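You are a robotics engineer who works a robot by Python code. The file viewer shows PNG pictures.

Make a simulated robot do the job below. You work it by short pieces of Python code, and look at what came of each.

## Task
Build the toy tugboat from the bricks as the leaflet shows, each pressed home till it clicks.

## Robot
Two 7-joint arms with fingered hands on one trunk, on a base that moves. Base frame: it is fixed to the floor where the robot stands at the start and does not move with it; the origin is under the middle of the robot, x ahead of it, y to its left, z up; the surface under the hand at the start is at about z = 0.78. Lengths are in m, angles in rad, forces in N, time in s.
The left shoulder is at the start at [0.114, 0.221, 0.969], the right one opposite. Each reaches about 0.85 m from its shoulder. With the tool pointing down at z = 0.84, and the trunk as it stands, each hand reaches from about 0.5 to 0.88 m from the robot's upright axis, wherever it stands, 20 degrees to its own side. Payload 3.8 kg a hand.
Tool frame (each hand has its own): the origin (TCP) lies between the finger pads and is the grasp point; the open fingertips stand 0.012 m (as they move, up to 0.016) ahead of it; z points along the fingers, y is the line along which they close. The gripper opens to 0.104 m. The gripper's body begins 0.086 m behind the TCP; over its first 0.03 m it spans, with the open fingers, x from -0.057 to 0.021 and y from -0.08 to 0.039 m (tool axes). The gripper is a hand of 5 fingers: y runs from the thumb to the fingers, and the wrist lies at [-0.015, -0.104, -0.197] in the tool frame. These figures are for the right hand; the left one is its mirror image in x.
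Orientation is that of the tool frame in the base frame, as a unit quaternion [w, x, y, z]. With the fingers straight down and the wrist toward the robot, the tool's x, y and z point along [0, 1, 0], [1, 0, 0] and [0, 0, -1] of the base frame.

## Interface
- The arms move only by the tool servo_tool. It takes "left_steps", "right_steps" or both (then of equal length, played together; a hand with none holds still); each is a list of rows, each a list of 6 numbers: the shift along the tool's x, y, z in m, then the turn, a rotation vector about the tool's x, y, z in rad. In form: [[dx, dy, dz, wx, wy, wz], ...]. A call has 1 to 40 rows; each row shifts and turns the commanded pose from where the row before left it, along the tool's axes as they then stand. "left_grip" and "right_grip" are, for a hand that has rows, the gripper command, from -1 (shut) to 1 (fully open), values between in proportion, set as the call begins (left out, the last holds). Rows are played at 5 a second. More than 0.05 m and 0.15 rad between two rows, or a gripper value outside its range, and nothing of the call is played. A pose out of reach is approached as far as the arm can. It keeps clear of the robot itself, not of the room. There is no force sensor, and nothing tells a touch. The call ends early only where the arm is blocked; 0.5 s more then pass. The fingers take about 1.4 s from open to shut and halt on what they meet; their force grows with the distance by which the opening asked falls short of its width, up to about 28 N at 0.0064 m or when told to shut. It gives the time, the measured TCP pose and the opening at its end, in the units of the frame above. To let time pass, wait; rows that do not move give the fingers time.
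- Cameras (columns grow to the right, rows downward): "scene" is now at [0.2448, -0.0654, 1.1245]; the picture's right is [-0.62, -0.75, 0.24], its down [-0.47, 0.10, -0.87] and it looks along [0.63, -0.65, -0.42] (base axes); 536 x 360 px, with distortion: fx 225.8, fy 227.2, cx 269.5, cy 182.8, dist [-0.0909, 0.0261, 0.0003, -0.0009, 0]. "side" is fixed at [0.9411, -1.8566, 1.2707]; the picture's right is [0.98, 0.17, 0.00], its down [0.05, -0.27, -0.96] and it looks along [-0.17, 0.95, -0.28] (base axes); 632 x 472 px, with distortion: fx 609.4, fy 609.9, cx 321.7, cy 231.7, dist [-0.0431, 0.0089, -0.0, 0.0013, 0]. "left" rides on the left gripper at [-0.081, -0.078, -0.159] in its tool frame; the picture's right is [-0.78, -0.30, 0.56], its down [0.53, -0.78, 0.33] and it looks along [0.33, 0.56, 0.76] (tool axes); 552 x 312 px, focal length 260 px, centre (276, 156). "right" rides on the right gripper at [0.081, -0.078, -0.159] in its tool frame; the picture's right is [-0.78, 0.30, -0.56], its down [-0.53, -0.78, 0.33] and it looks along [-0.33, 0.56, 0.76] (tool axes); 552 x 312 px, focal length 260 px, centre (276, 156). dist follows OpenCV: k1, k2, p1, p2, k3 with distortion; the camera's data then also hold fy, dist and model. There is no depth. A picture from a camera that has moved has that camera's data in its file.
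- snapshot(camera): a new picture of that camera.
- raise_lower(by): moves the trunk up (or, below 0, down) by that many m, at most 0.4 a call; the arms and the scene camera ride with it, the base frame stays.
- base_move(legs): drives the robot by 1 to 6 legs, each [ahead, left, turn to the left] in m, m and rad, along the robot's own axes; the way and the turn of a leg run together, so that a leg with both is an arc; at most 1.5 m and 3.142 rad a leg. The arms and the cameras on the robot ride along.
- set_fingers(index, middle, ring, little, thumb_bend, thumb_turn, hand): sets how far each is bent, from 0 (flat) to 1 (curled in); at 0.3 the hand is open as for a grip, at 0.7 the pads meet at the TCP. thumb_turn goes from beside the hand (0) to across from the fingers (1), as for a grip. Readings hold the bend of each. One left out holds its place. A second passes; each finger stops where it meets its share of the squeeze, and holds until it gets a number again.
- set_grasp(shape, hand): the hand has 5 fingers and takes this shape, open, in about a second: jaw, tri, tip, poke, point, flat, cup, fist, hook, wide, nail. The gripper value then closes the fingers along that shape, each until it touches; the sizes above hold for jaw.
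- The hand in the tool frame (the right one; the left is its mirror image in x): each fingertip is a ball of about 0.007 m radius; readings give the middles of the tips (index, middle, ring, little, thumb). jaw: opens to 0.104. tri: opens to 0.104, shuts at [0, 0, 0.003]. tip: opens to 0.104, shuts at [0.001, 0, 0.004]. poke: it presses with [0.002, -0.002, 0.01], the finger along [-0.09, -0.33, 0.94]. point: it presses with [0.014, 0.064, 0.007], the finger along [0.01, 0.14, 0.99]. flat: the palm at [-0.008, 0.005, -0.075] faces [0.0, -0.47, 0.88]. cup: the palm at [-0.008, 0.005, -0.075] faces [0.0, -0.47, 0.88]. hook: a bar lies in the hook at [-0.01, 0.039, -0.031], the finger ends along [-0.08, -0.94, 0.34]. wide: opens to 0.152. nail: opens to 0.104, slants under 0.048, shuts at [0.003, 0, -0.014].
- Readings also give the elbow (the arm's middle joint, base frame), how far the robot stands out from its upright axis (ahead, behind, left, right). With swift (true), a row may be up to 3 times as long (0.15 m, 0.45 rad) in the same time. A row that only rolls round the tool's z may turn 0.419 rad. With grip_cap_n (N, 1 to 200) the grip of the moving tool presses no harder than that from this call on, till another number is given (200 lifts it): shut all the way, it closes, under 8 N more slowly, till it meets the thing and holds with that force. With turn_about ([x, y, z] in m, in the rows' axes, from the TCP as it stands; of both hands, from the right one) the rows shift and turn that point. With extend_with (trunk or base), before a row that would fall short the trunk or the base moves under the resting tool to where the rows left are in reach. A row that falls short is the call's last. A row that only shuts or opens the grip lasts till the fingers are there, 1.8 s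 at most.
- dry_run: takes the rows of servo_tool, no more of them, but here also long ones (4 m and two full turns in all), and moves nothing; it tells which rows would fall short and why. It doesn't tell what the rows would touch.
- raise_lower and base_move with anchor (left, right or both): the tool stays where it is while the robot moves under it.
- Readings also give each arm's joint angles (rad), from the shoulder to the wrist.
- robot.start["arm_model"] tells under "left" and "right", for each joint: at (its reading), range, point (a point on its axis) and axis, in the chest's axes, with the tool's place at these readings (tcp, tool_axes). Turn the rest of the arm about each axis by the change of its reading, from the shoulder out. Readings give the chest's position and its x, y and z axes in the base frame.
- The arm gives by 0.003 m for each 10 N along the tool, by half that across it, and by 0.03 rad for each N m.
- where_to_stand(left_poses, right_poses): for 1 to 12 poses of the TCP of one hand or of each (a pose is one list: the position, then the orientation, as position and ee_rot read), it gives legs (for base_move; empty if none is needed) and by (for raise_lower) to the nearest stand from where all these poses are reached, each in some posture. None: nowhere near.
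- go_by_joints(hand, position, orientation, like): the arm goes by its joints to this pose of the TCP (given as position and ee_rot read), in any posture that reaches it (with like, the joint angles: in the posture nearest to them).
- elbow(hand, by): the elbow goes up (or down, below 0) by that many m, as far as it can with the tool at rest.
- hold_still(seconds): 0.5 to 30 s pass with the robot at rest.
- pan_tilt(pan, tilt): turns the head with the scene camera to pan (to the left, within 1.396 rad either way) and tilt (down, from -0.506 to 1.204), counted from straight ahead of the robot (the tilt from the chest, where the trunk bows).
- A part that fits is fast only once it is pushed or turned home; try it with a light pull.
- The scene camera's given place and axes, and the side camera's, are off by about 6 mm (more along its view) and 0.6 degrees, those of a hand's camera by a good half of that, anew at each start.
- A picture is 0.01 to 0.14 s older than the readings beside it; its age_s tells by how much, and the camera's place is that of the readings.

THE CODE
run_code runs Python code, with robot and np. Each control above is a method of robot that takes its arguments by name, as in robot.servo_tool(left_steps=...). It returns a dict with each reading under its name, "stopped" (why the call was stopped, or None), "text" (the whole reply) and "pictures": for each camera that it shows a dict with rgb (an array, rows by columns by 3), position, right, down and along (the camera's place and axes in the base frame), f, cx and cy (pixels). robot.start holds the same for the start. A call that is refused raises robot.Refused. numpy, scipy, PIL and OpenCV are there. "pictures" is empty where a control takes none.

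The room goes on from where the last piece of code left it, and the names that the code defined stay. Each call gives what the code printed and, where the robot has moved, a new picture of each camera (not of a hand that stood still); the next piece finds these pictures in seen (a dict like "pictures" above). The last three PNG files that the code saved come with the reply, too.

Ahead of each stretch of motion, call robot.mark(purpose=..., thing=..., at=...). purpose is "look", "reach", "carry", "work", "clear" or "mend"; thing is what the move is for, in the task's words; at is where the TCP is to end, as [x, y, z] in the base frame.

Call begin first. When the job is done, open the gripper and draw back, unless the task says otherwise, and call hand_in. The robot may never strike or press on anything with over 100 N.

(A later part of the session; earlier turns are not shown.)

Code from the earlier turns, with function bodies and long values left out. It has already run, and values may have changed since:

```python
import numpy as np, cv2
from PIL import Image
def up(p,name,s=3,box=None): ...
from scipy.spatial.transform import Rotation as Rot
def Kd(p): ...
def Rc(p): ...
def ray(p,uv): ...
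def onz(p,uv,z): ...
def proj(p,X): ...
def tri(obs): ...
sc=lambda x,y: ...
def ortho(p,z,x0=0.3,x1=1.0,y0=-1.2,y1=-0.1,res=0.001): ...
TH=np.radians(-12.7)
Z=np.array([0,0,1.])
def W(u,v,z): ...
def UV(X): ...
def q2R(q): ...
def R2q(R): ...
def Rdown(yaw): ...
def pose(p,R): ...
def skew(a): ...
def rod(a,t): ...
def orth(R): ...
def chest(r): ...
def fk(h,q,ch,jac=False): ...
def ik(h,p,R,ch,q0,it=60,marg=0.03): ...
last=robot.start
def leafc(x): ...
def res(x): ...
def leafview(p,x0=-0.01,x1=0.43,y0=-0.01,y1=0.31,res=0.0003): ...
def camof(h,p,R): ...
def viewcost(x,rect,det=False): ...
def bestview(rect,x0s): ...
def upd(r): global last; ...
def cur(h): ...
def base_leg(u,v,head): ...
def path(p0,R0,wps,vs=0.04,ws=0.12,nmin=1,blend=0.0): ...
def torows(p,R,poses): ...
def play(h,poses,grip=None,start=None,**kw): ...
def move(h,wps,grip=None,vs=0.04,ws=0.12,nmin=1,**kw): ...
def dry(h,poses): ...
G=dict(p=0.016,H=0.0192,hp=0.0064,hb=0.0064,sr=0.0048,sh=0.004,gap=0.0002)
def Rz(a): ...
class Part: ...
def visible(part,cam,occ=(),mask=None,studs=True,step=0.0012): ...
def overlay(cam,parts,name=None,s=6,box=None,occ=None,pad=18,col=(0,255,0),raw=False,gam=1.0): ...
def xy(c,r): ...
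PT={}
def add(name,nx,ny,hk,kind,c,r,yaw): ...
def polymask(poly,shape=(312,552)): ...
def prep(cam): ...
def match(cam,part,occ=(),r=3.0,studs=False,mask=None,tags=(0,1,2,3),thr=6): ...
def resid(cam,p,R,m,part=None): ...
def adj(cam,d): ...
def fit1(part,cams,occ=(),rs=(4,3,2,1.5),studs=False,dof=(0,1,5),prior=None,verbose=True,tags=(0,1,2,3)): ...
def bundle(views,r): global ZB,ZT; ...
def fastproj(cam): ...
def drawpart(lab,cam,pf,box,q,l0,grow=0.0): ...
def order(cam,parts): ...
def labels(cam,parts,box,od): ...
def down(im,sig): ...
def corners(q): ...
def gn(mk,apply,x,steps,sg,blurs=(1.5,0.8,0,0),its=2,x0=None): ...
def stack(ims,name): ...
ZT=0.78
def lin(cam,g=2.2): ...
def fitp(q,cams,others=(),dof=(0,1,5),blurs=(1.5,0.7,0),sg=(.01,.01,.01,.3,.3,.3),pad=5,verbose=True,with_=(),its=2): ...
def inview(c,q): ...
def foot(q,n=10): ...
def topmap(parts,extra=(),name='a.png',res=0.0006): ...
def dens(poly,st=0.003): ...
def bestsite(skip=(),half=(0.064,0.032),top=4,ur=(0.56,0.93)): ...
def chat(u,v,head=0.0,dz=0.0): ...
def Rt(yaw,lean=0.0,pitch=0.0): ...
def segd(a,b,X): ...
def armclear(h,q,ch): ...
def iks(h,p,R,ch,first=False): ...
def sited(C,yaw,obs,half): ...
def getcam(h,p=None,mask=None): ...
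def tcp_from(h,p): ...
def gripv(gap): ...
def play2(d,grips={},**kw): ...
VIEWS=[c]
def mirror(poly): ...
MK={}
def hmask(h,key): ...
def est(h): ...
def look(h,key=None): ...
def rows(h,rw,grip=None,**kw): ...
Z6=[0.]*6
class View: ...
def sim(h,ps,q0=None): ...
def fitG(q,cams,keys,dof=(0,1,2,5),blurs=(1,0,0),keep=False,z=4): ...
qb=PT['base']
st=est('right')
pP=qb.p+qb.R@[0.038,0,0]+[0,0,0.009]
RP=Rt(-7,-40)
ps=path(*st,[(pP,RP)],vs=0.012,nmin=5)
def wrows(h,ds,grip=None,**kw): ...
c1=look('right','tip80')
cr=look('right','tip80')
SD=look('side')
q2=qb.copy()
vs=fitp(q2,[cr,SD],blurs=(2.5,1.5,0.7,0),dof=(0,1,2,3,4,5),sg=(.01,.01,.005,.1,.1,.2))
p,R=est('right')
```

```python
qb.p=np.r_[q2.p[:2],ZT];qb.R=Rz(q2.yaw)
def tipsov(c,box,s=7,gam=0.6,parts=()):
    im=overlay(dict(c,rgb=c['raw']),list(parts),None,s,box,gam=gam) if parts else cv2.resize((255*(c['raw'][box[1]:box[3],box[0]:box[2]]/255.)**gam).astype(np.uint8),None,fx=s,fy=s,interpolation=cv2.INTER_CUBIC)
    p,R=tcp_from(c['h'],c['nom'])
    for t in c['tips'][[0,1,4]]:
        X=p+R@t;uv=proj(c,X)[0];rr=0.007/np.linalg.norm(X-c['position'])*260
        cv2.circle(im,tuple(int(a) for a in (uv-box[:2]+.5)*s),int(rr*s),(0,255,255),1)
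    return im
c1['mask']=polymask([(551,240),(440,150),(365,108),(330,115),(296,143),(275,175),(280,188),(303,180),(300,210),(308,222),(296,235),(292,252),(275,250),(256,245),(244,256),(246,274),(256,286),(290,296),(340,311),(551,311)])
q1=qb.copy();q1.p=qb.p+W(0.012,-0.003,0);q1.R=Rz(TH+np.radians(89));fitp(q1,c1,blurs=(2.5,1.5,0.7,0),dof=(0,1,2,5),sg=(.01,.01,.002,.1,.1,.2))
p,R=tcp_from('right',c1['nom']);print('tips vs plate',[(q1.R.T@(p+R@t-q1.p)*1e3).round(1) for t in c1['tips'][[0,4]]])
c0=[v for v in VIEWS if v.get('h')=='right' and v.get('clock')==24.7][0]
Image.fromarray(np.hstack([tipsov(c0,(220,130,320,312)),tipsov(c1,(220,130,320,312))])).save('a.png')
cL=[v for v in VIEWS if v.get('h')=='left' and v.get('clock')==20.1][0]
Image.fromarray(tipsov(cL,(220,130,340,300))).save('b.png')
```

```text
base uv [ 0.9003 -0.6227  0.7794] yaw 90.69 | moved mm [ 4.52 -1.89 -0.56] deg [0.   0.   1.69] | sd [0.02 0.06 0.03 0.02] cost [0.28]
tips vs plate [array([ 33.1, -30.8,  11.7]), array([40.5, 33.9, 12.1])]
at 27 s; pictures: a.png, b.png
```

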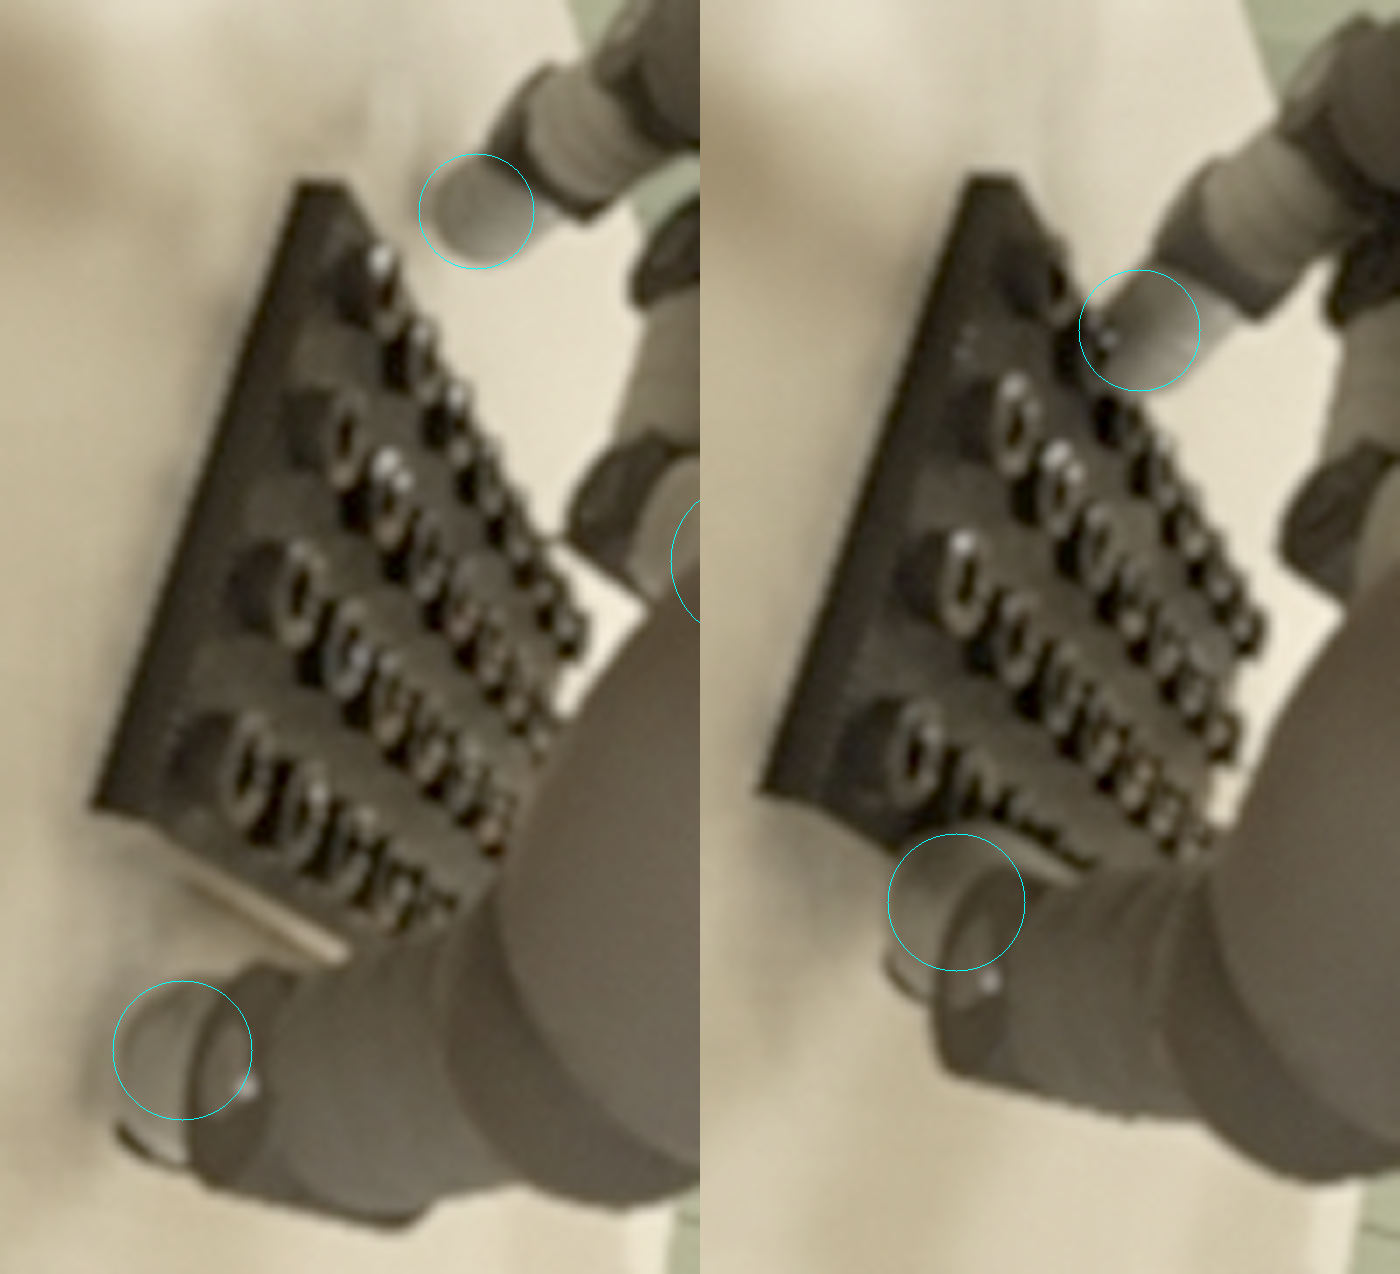

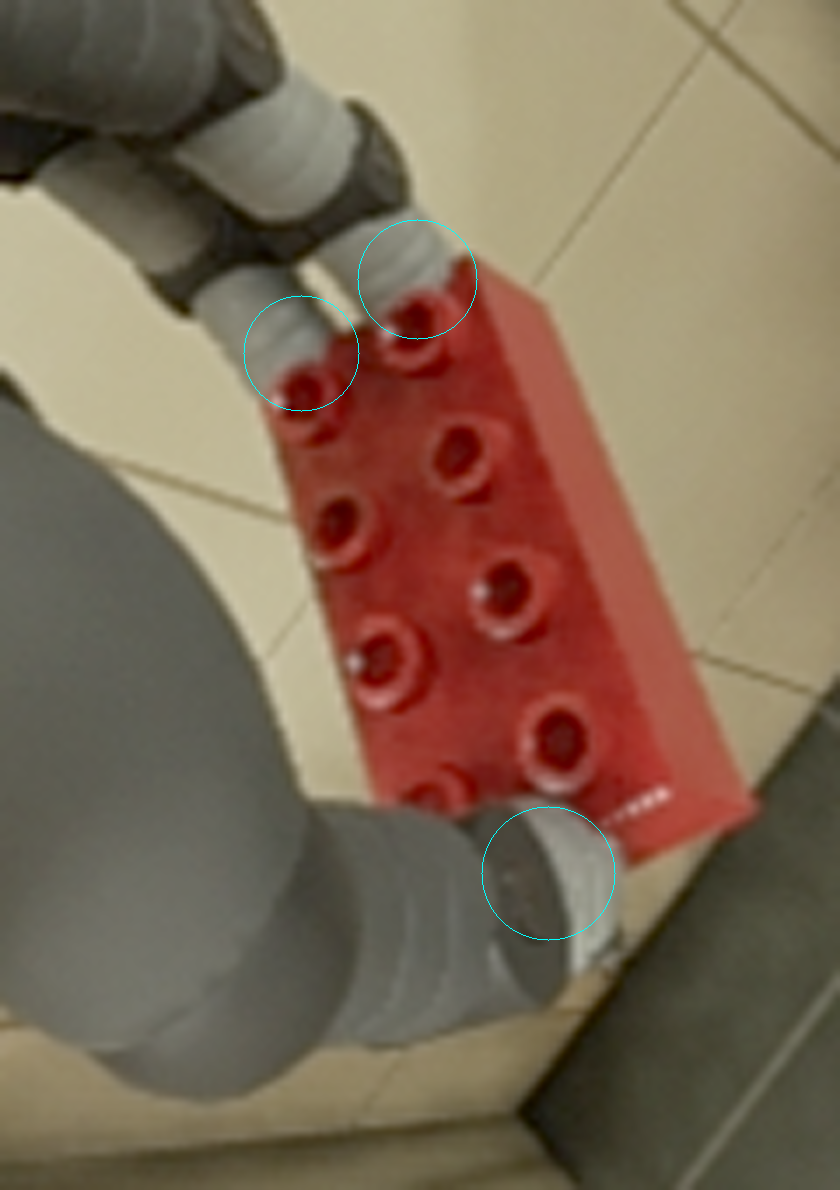

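```python
p,R=cur('right')
p1=p+W(0,0,-0.003);R2=Rz(np.radians(-5))@R;p2=p1+W(0.004,0.069,0)
ps=[(p1,R)]+path(p1,R,[(p2,R2)],vs=0.015)
robot.mark(purpose='mend',thing='black base plate',at=list(p2))
r=play('right',ps)
cr=look('right','tip32');SD=look('side')
p3,R3=est('right');q2=qb.copy();q2.p=qb.p+(p2-p1)+W(-0.003,0,0);q2.R=Rz(qb.yaw-np.radians(5))
vs=fitp(q2,[cr],blurs=(2.5,1.5,0.7,0),dof=(0,1,2,5),sg=(.01,.01,.002,.1,.1,.2))
print('tips vs plate',[(q2.R.T@(p3+R3@t-q2.p)*1e3).round(1) for t in cr['tips'][[0,4]]])
overlay(dict(cr,rgb=cr['raw']),[q2],'a.png',5,(180,130,340,305),raw=True,gam=0.6)
overlay(dict(SD,rgb=SD['raw']),[q2],'b.png',8,(270,260,360,340),raw=True);
```

```text
right at [ 0.9037 -0.5146  0.7973] err mm [1.3 0.1 1.8] deg [ 0.08  0.1  -0.22] gap 0.0242 t 29.4
base uv [ 0.8854 -0.5482  0.7802] yaw 81.73 | moved mm [0.58 0.65 0.17] deg [0.   0.   1.39] | sd [0.02 0.09 0.04 0.03] cost [0.48]
tips vs plate [array([ 33.1, -28. ,  14.9]), array([34.9,  5.8, 15.9])]
at 29 s; pictures: scene, right, side, a.png, b.png
```

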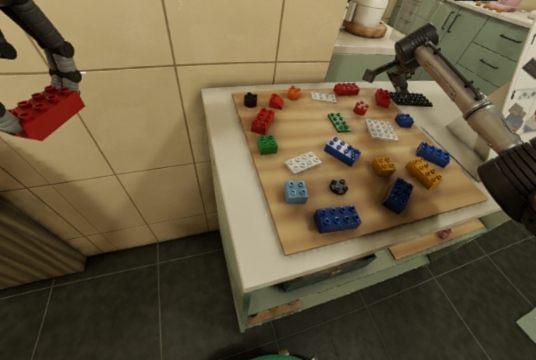

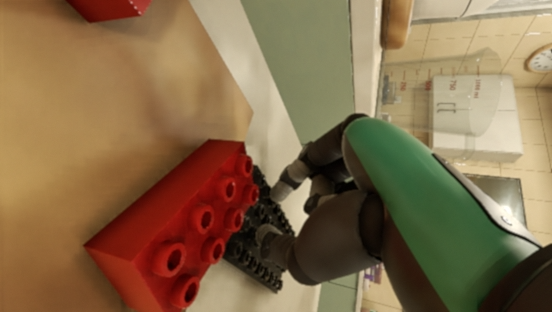

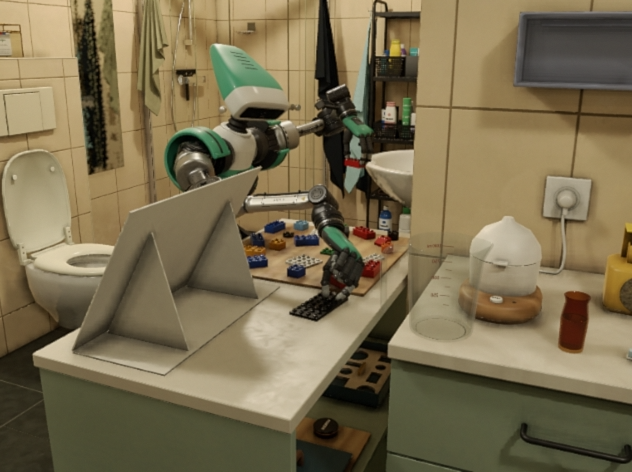

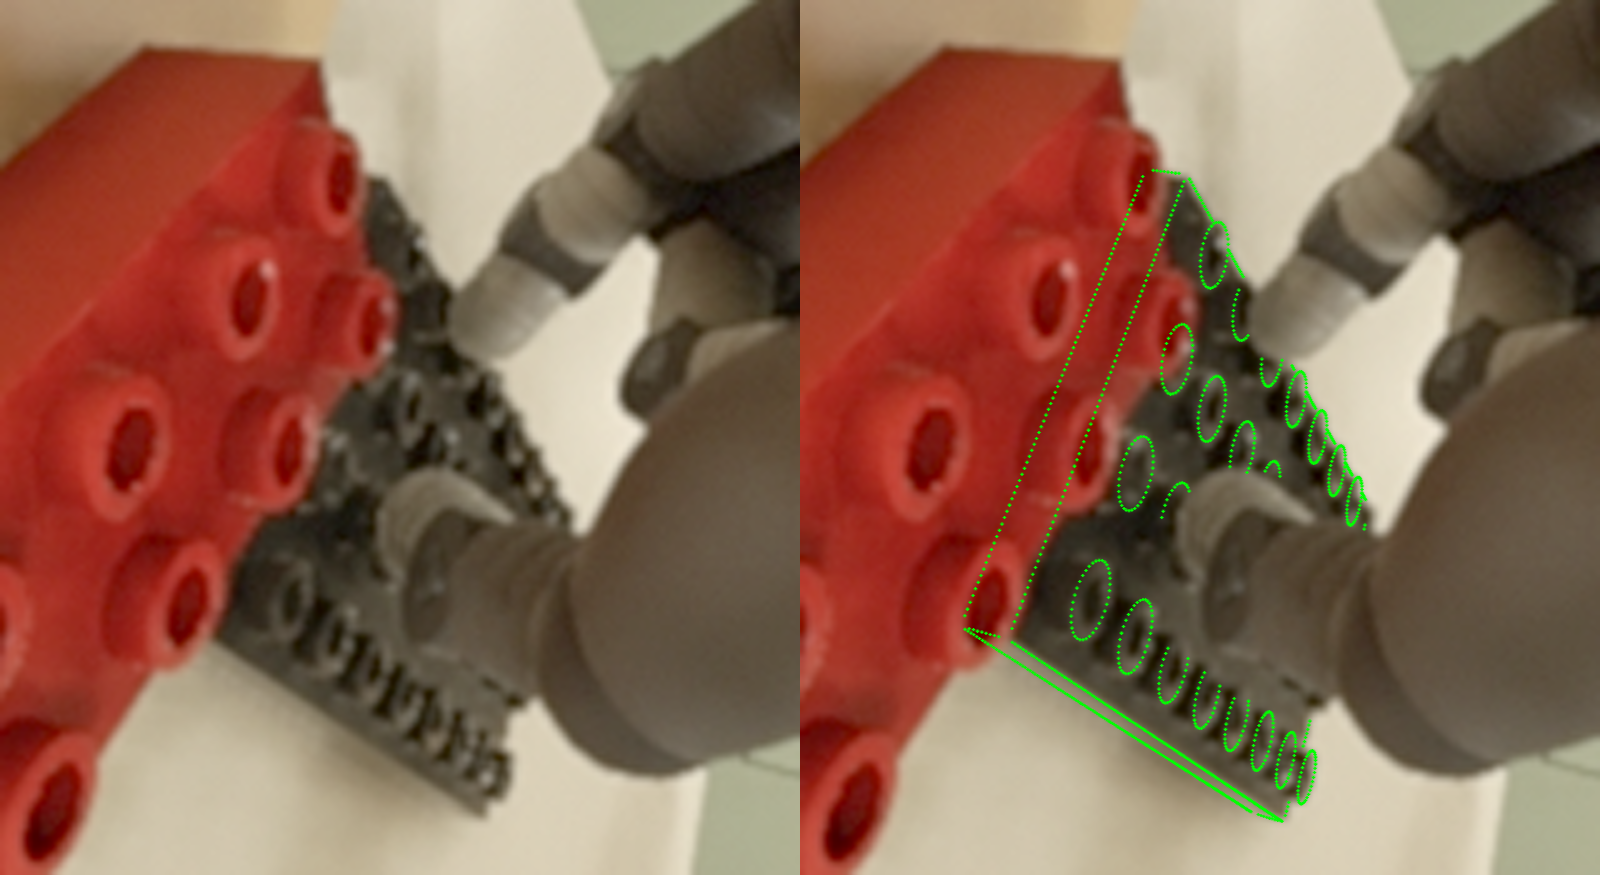

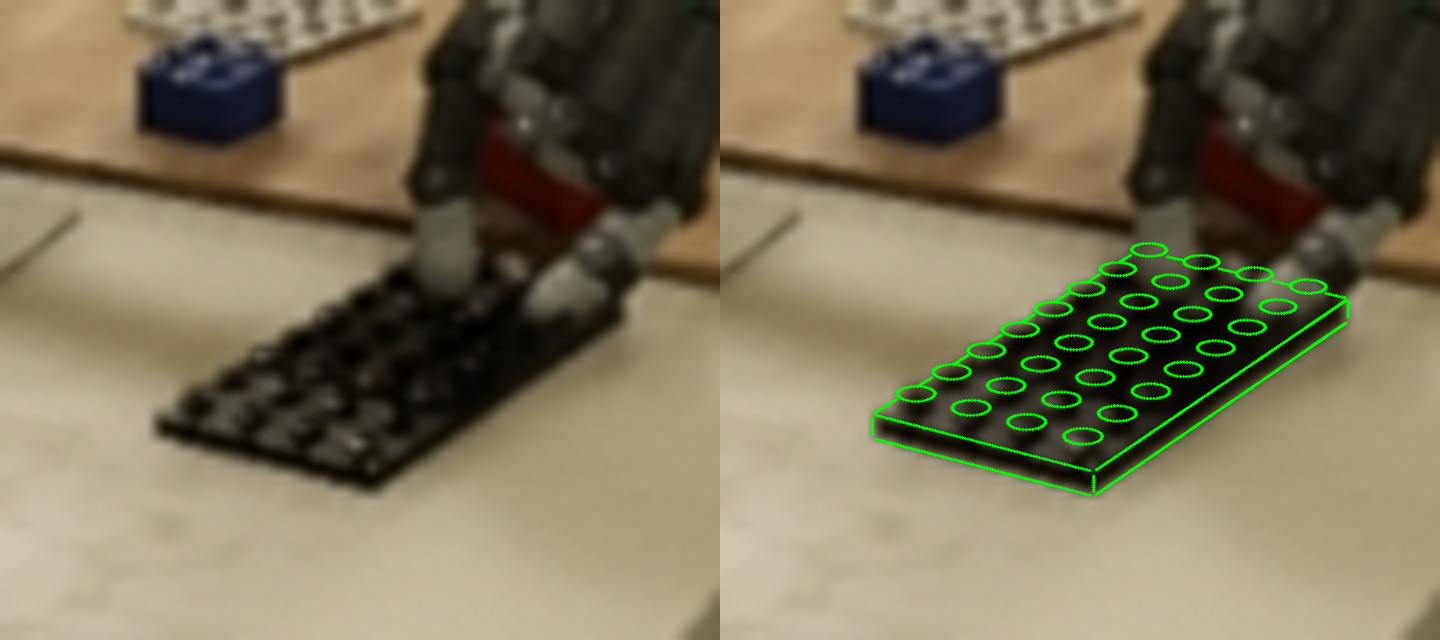

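```python
qb.p=np.r_[q2.p[:2],ZT];qb.R=Rz(q2.yaw)
st=est('right');RP=Rt(np.degrees(qb.yaw-TH)-90,-33,0)
RP=Rot.from_rotvec(RP[:,0]*0+np.cross(Z,RP[:,1])*np.radians(0.6)).as_matrix()@RP;print('y axis z',RP[2,1])
pP=qb.p+qb.R@[0.004,0,0]+[0,0,0.0085]
pa=st[0]+[0,0,0.009]
ps=[(st[0]+[0,0,0.004],st[1]),(pa,st[1])]+path(pa,st[1],[(pP+[0,0,0.017],RP)],vs=0.015,ws=0.05,nmin=4)+path(pP+[0,0,0.017],RP,[(pP,RP)],vs=0.006,nmin=4)
print(sim('right',ps)[0][-1])
r=play('right',ps,gripv(0.073),start=st)
cr=look('right','tip80');q2=qb.copy();fitp(q2,cr,[PT['redD']],blurs=(1.5,0.7,0),dof=(0,1,2,5),sg=(.003,.003,.002,.1,.1,.05));p,R=est('right')
print(UV(p),'tips vs plate',[(q2.R.T@(p+R@t-q2.p)*1e3).round(1) for t in cr['tips'][[0,4]]])
SD=look('side')
Image.fromarray(tipsov(cr,(190,120,340,312),5,parts=[q2,PT['redD']])).save('a.png')
overlay(dict(SD,rgb=SD['raw']),[q2],'b.png',8,(270,260,360,340),raw=True);
```

```text
y axis z -0.010471784116245792
[ 0.      0.0415  0.0714  0.4835 -0.3482  0.9205]
right at [ 0.8856 -0.5428  0.7917] err mm [-0.4  1.4  3.2] deg [-0.18 -0.53 -0.04] gap 0.0632 t 32.2
base uv [ 0.8846 -0.5507  0.7778] yaw 82.98 | moved mm [-0.76 -2.53 -2.18] deg [0.   0.   1.25] | sd [0.03 0.08 0.06 0.03] cost [0.28]
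[ 0.885  -0.5449  0.7903] tips vs plate [array([  1.8, -37.7,   9.9]), array([ 4.3, 38.7, 10.6])]
at 32 s; pictures: scene, right, side, a.png, b.png
```

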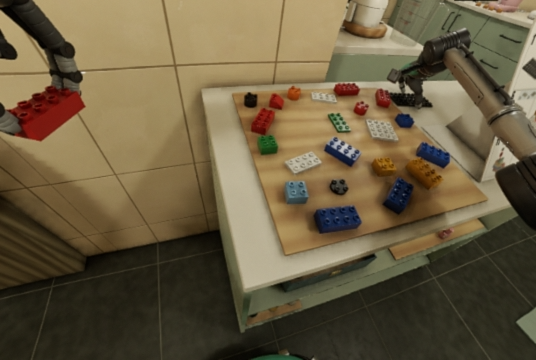

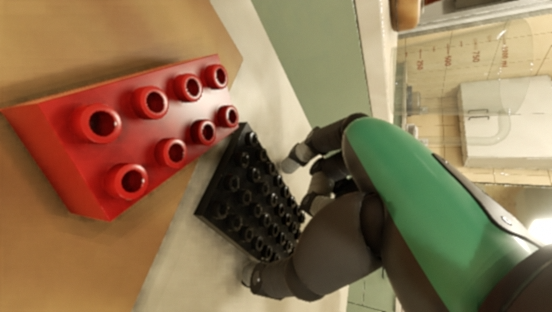

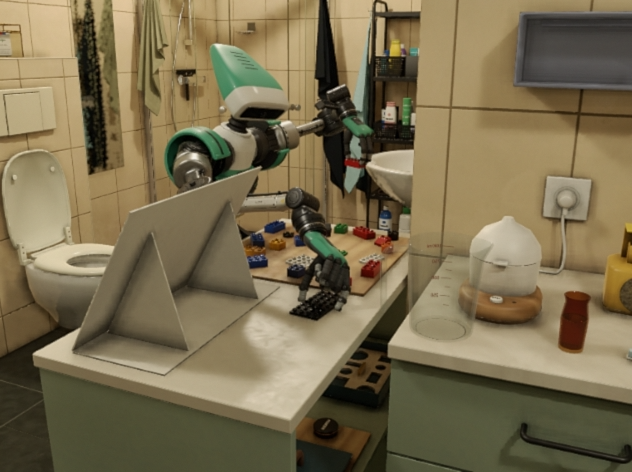

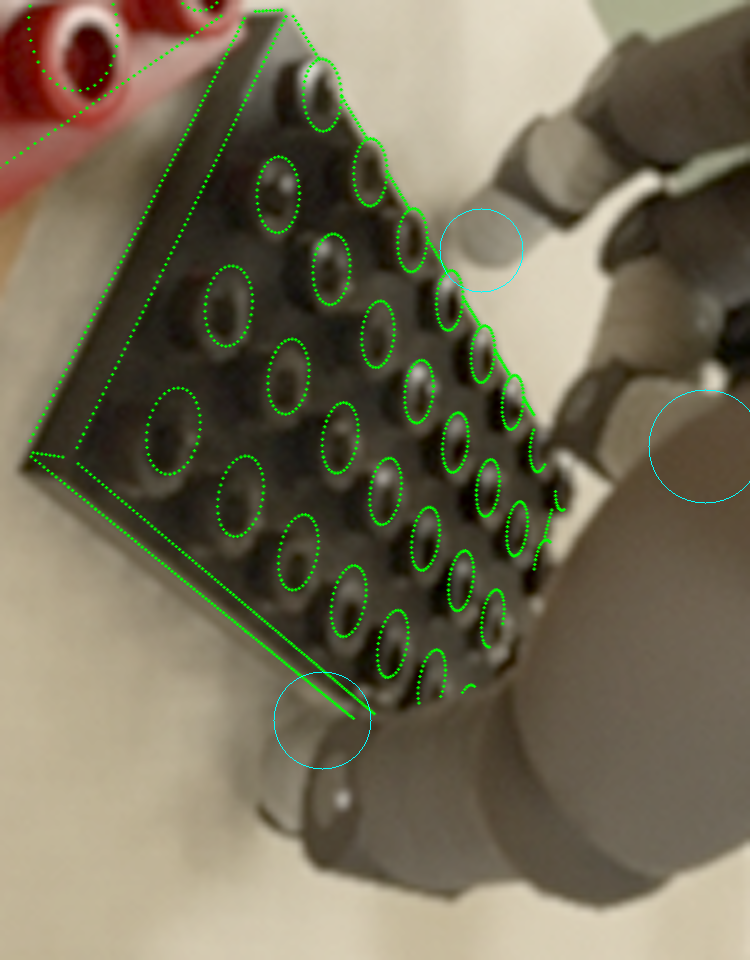

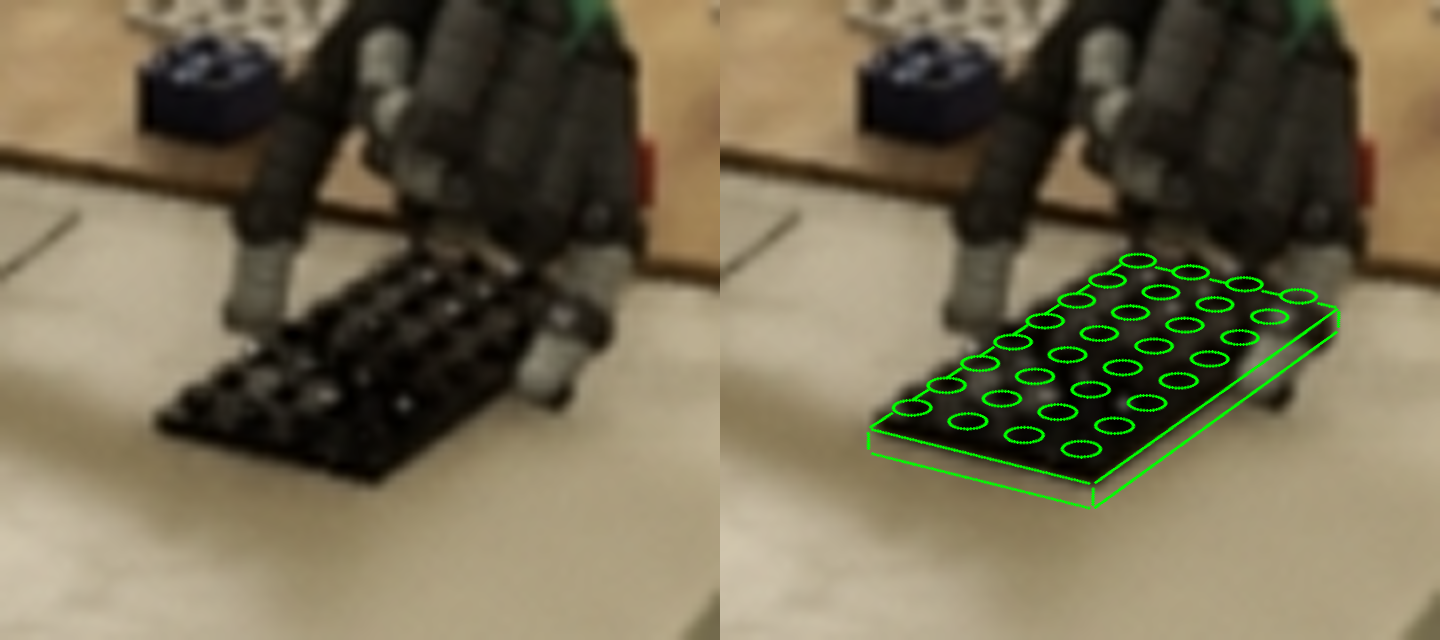

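```python
c0=cr
wrows('right',[(0,0,0.001),(0,0,0),(0,0,0),(0,0,0),(0,0,0)],-1,grip_cap_n=5)
cr=look('right','tip80');q2=qb.copy();fitp(q2,cr,[PT['redD']],blurs=(1.5,0.7,0),dof=(0,1,5),sg=(.003,.003,.002,.1,.1,.05));p,R=est('right')
print(UV(p),'tips vs plate',[(q2.R.T@(p+R@t-q2.p)*1e3).round(1) for t in cr['tips'][[0,4]]],last['right_bend'])
SD=look('side')
Image.fromarray(np.hstack([tipsov(c0,(190,120,340,312),5),tipsov(cr,(190,120,340,312),5)])).save('a.png')
overlay(dict(SD,rgb=SD['raw']),[q2],'b.png',8,(270,260,360,340),raw=True);
```

```text
right at [ 0.8859 -0.543   0.7918] gap 0.0594 t 33.4
base uv [ 0.8845 -0.5477  0.78  ] yaw 83.17 | moved mm [-0.87  0.46  0.  ] deg [0.   0.   1.44] | sd [0.01 0.02 0.02] cost [0.26]
[ 0.8853 -0.5451  0.7904] tips vs plate [array([ -2.3, -36.1,   7.3]), array([ 1.4, 36.1,  9.2])] [0.47, 1.0, 1.0, 1.0, 0.46, 1.0]
at 33 s; pictures: scene, right, side, a.png, b.png
```

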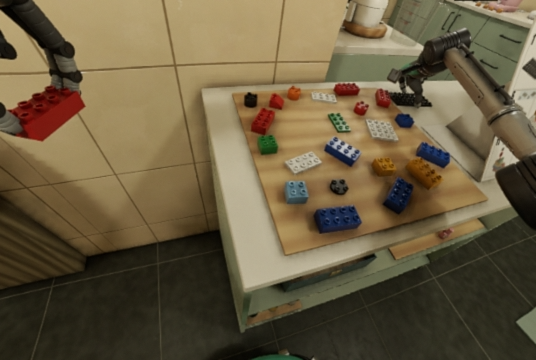

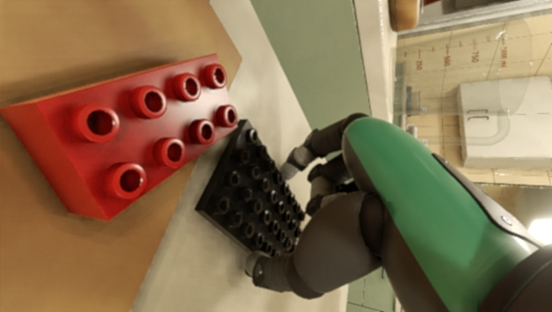

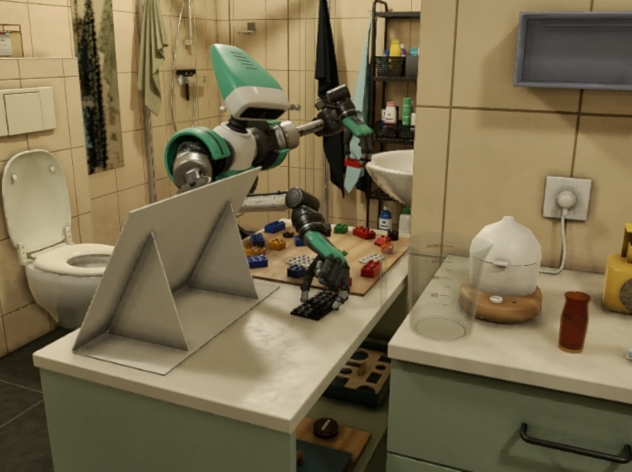

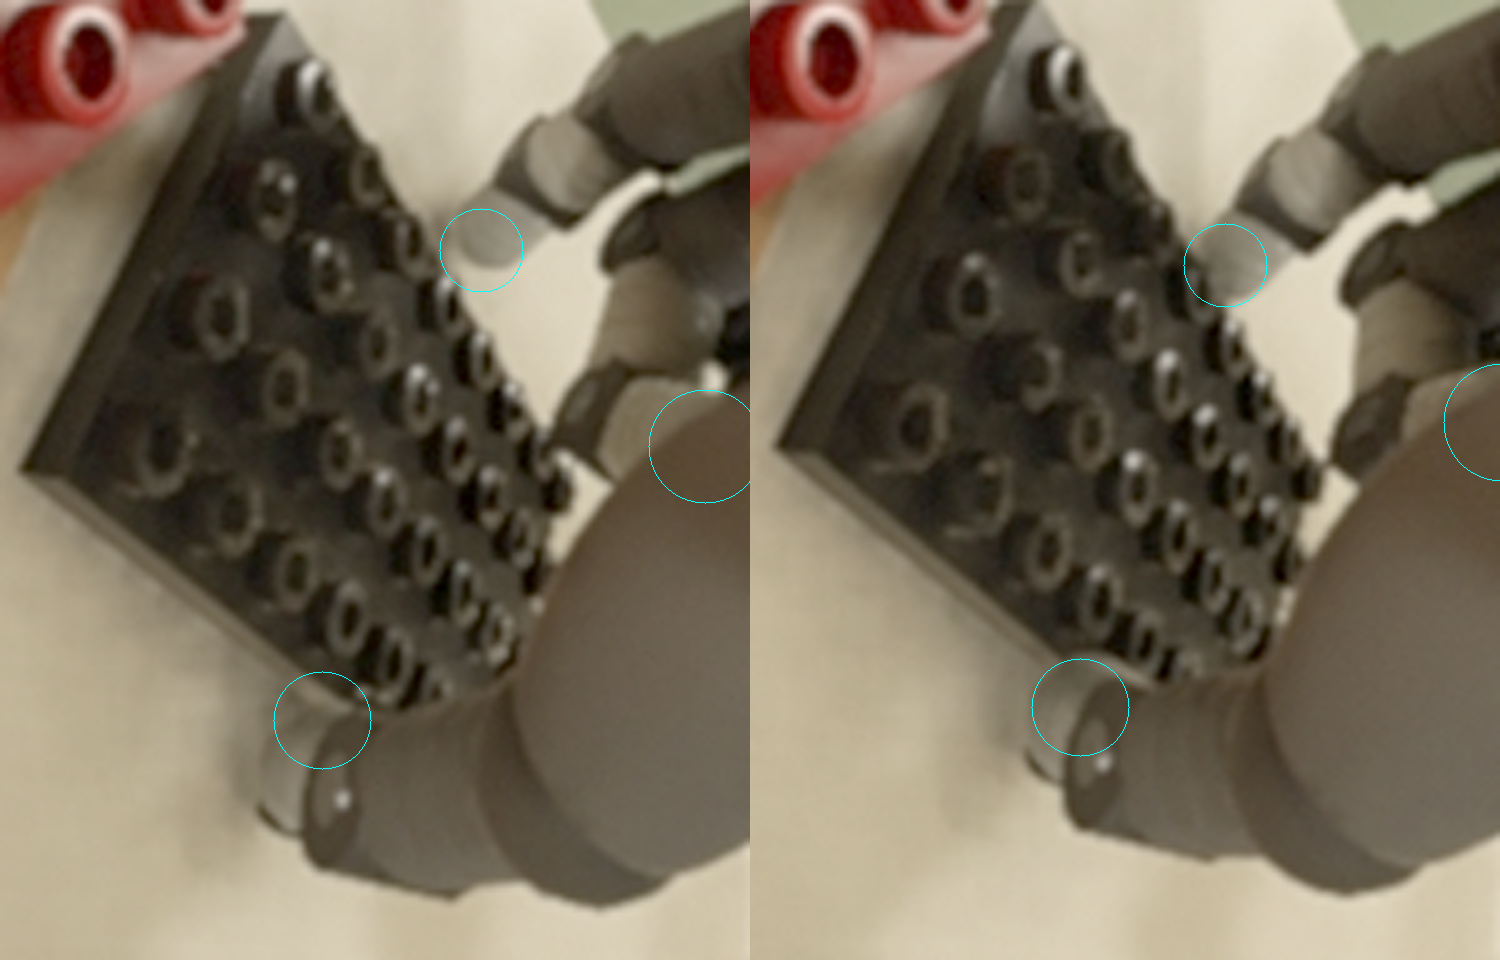

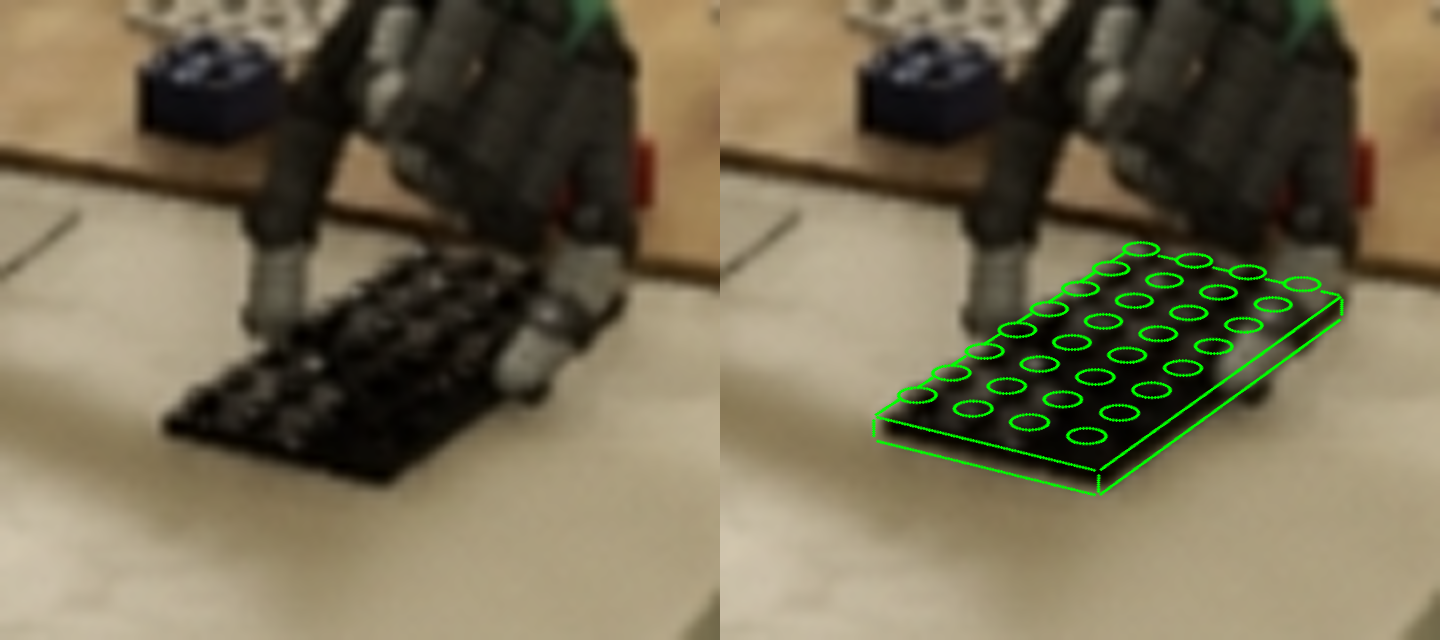

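```python
c0=cr
robot.mark(purpose='carry',thing='black base plate',at=list(W(0.79,-0.142,0.797)))
wrows('right',[(0,0,0.003),(0,0,0.004),(0,0,0.005)])
cr=look('right','tip80');SD=look('side')
Image.fromarray(np.hstack([tipsov(c0,(190,110,340,312),5),tipsov(cr,(190,110,340,312),5)])).save('a.png')
overlay(dict(SD,rgb=SD['raw']),[q2],'b.png',8,(270,260,360,340),raw=True);
```

```text
right at [ 0.8871 -0.5442  0.7995] gap 0.0359 t 34.6
at 35 s; pictures: scene, right, side, a.png, b.png
```

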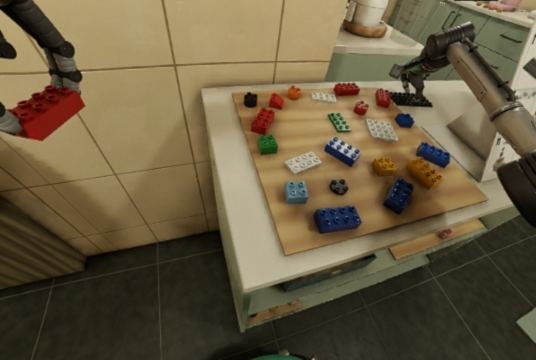

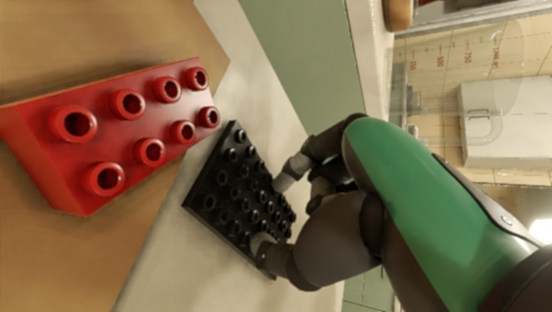

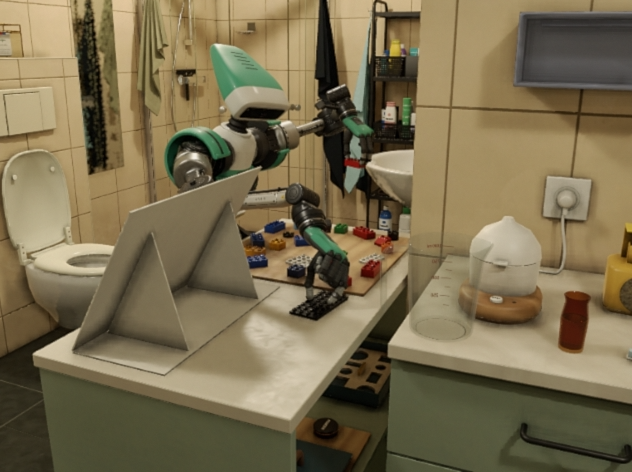

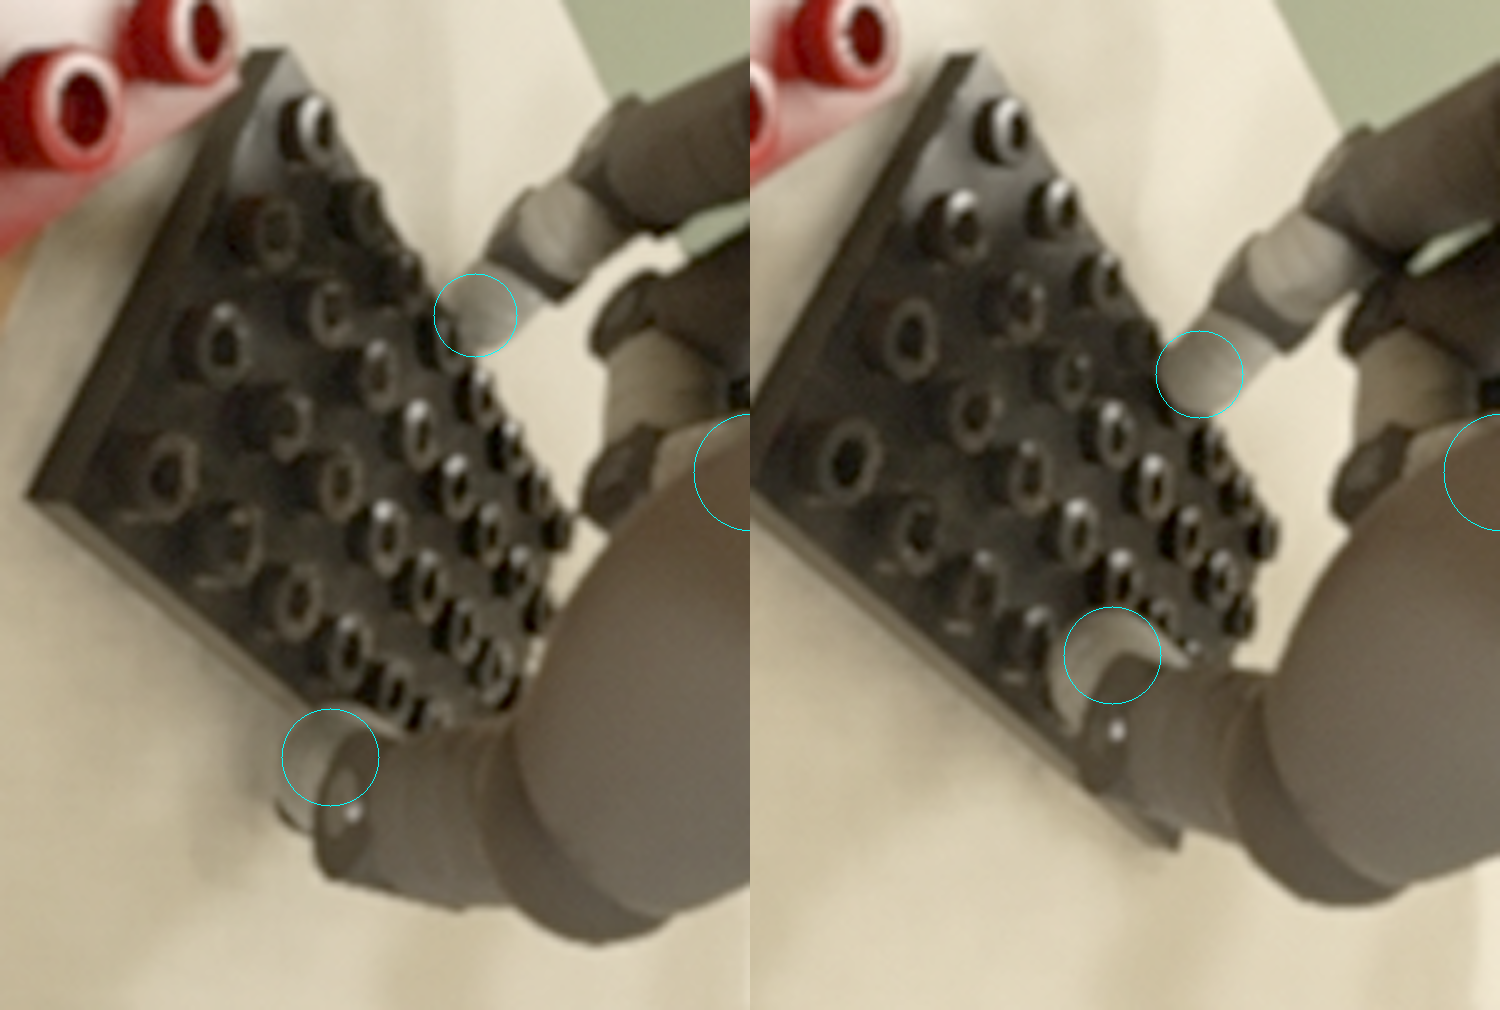

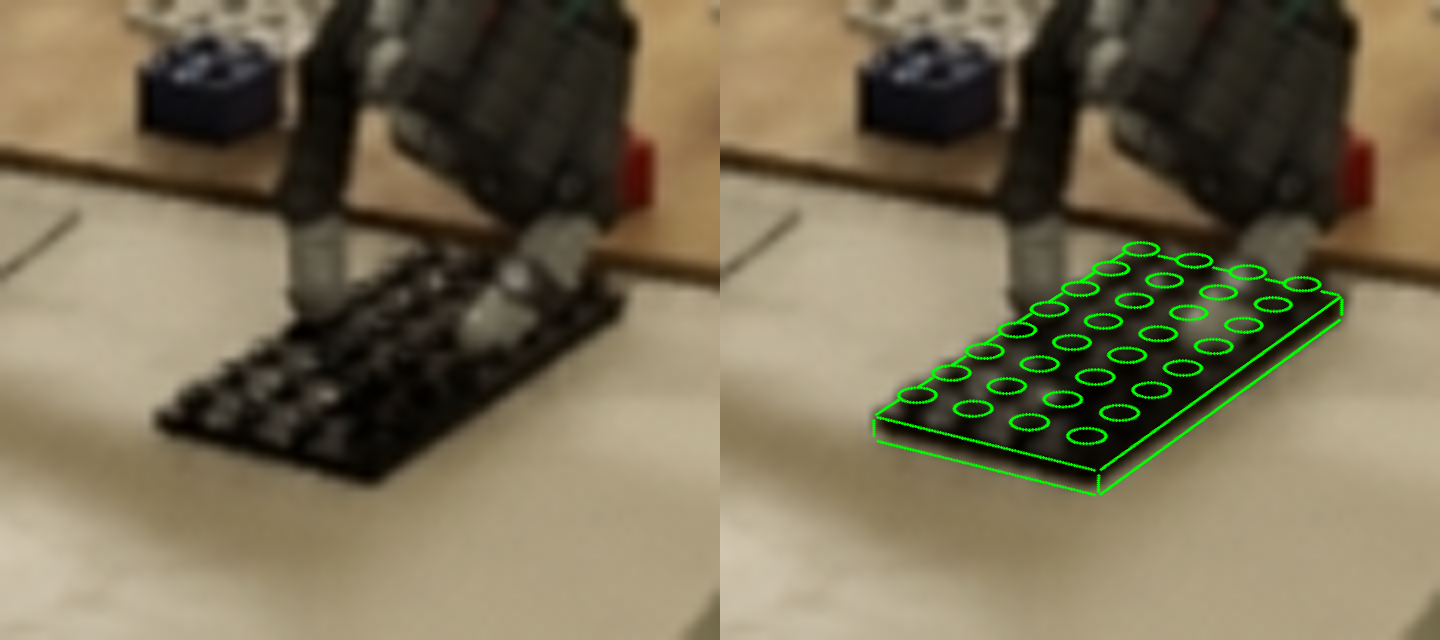

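```python
cr['mask']=hmask('right','tip32')|polymask([(250,230),(275,230),(300,240),(300,295),(262,280),(248,255)])
q2=qb.copy();fitp(q2,cr,blurs=(1.5,0.7,0),dof=(0,1,5),sg=(.003,.003,.002,.1,.1,.05));p,R=est('right')
qb.p=q2.p.copy();qb.R=q2.R.copy()
print(UV(p),'tips vs plate',[(q2.R.T@(p+R@t-q2.p)*1e3).round(1) for t in cr['tips'][[0,4]]])
ch=chest(last)
for yaw in(-45,-55,-62,-70,-80):
    pa=np.radians(yaw+90);ev=0.064*abs(np.sin(pa))+0.032*abs(np.cos(pa));eu=0.064*abs(np.cos(pa))+0.032*abs(np.sin(pa))
    for u0 in(0.775+eu,0.87):
        cpos=W(u0,-0.468-ev,0.803);R_=Rt(yaw);out=[]
        for dz in(0,0.04):
            q_,e=ik('right',cpos-0.016*R_[:,1]+[0,0,dz],R_,ch,last['right_joint angles']);out+=[round(e,4),round(armclear('right',q_,ch)[0],3),round(q_[3],2)]
        print(yaw,UV(cpos),out)
```

```text
base uv [ 0.8841 -0.547   0.78  ] yaw 81.71 | moved mm [-1.27  1.15  0.  ] deg [ 0.    0.   -0.02] | sd [0.01 0.01 0.02] cost [0.32]
[ 0.8863 -0.5455  0.7985] tips vs plate [array([  1.1, -24. ,  16. ]), array([ 0.7, 21.2, 17.5])]
-45 [ 0.8429 -0.5359  0.803 ] [np.float64(0.0), np.float64(-0.0), np.float64(1.11), np.float64(0.0002), np.float64(-0.015), np.float64(1.08)]
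-45 [ 0.87   -0.5359  0.803 ] [np.float64(0.0002), np.float64(0.013), np.float64(0.93), np.float64(0.0001), np.float64(0.006), np.float64(0.9)]
-55 [ 0.8458 -0.5309  0.803 ] [np.float64(0.0), np.float64(0.024), np.float64(1.09), np.float64(0.0), np.float64(0.012), np.float64(1.07)]
-55 [ 0.87   -0.5309  0.803 ] [np.float64(0.0), np.float64(0.033), np.float64(0.93), np.float64(0.0), np.float64(0.029), np.float64(0.9)]
-62 [ 0.8465 -0.5263  0.803 ] [np.float64(0.0001), np.float64(0.038), np.float64(1.07), np.float64(0.0001), np.float64(0.029), np.float64(1.05)]
-62 [ 0.87   -0.5263  0.803 ] [np.float64(0.0001), np.float64(0.048), np.float64(0.91), np.float64(0.0), np.float64(0.045), np.float64(0.88)]
-70 [ 0.8461 -0.52    0.803 ] [np.float64(0.0), np.float64(0.054), np.float64(1.04), np.float64(0.0001), np.float64(0.048), np.float64(1.02)]
-70 [ 0.87  -0.52   0.803] [np.float64(0.0002), np.float64(0.064), np.float64(0.87), np.float64(0.0001), np.float64(0.062), np.float64(0.83)]
-80 [ 0.8436 -0.5106  0.803 ] [np.float64(0.0), np.float64(0.072), np.float64(0.99), np.float64(0.0), np.float64(0.068), np.float64(0.96)]
-80 [ 0.87   -0.5106  0.803 ] [np.float64(0.0), np.float64(0.086), np.float64(0.77), np.float64(0.0002), np.float64(0.084), np.float64(0.73)]
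at 35 s; pictures: none, as the robot has not moved
```

```python
st=est('right');tipc=np.array([0,0,0.003])
t0_=st[0]+st[1]@tipc+[0,0,-0.0035];C1=W(0.865,-0.532,ZT);dyaw=np.radians(27)-(qb.yaw-TH)
ps=[(st[0]+[0,0,-0.0035],st[1])]
for s in np.array([0.05,0.14,0.26,0.38,0.5,0.62,0.74,0.86,0.95,1.0]):
    Rr_=Rz(dyaw*s);R_=Rr_@st[1]@rod(np.array([0,1.,0]),np.radians(20)*s)
    t=qb.p+(C1-qb.p)*s+Rr_@(t0_-qb.p);ps.append((t-R_@tipc,R_))
o,_=sim('right',ps);print(o[:,:3].T)
robot.mark(purpose='mend',thing='black base plate',at=list(ps[-1][0]))
r=play('right',ps,gripv(0.028),start=st)
cr=look('right','tip32');SD=look('side');cr['mask']|=polymask([(250,230),(275,230),(300,240),(300,295),(262,280),(248,255)])
q2=qb.copy();q2.p=C1.copy();q2.R=Rz(qb.yaw+dyaw)
overlay(dict(cr,rgb=cr['raw']),[q2],'a.png',4,(140,100,380,312),raw=True,gam=0.6)
overlay(dict(SD,rgb=SD['raw']),[q2],'b.png',8,(270,260,360,340),raw=True);
```

```text
[[0.0001 0.0002 0.     0.     0.0001 0.0001 0.0001 0.0002 0.0002 0.0002 0.0005]
 [0.0411 0.044  0.0489 0.0548 0.0603 0.0652 0.0698 0.074  0.0783 0.0819 0.0844]
 [0.0717 0.0728 0.0756 0.0807 0.0868 0.0937 0.0952 0.0958 0.0963 0.0968 0.0971]]
right at [ 0.8661 -0.5309  0.8004] err mm [-0.6  2.5  5. ] deg [ 0.26 -0.11  0.79] gap 0.0276 t 37.4
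at 37 s; pictures: scene, right, side, a.png, b.png
```

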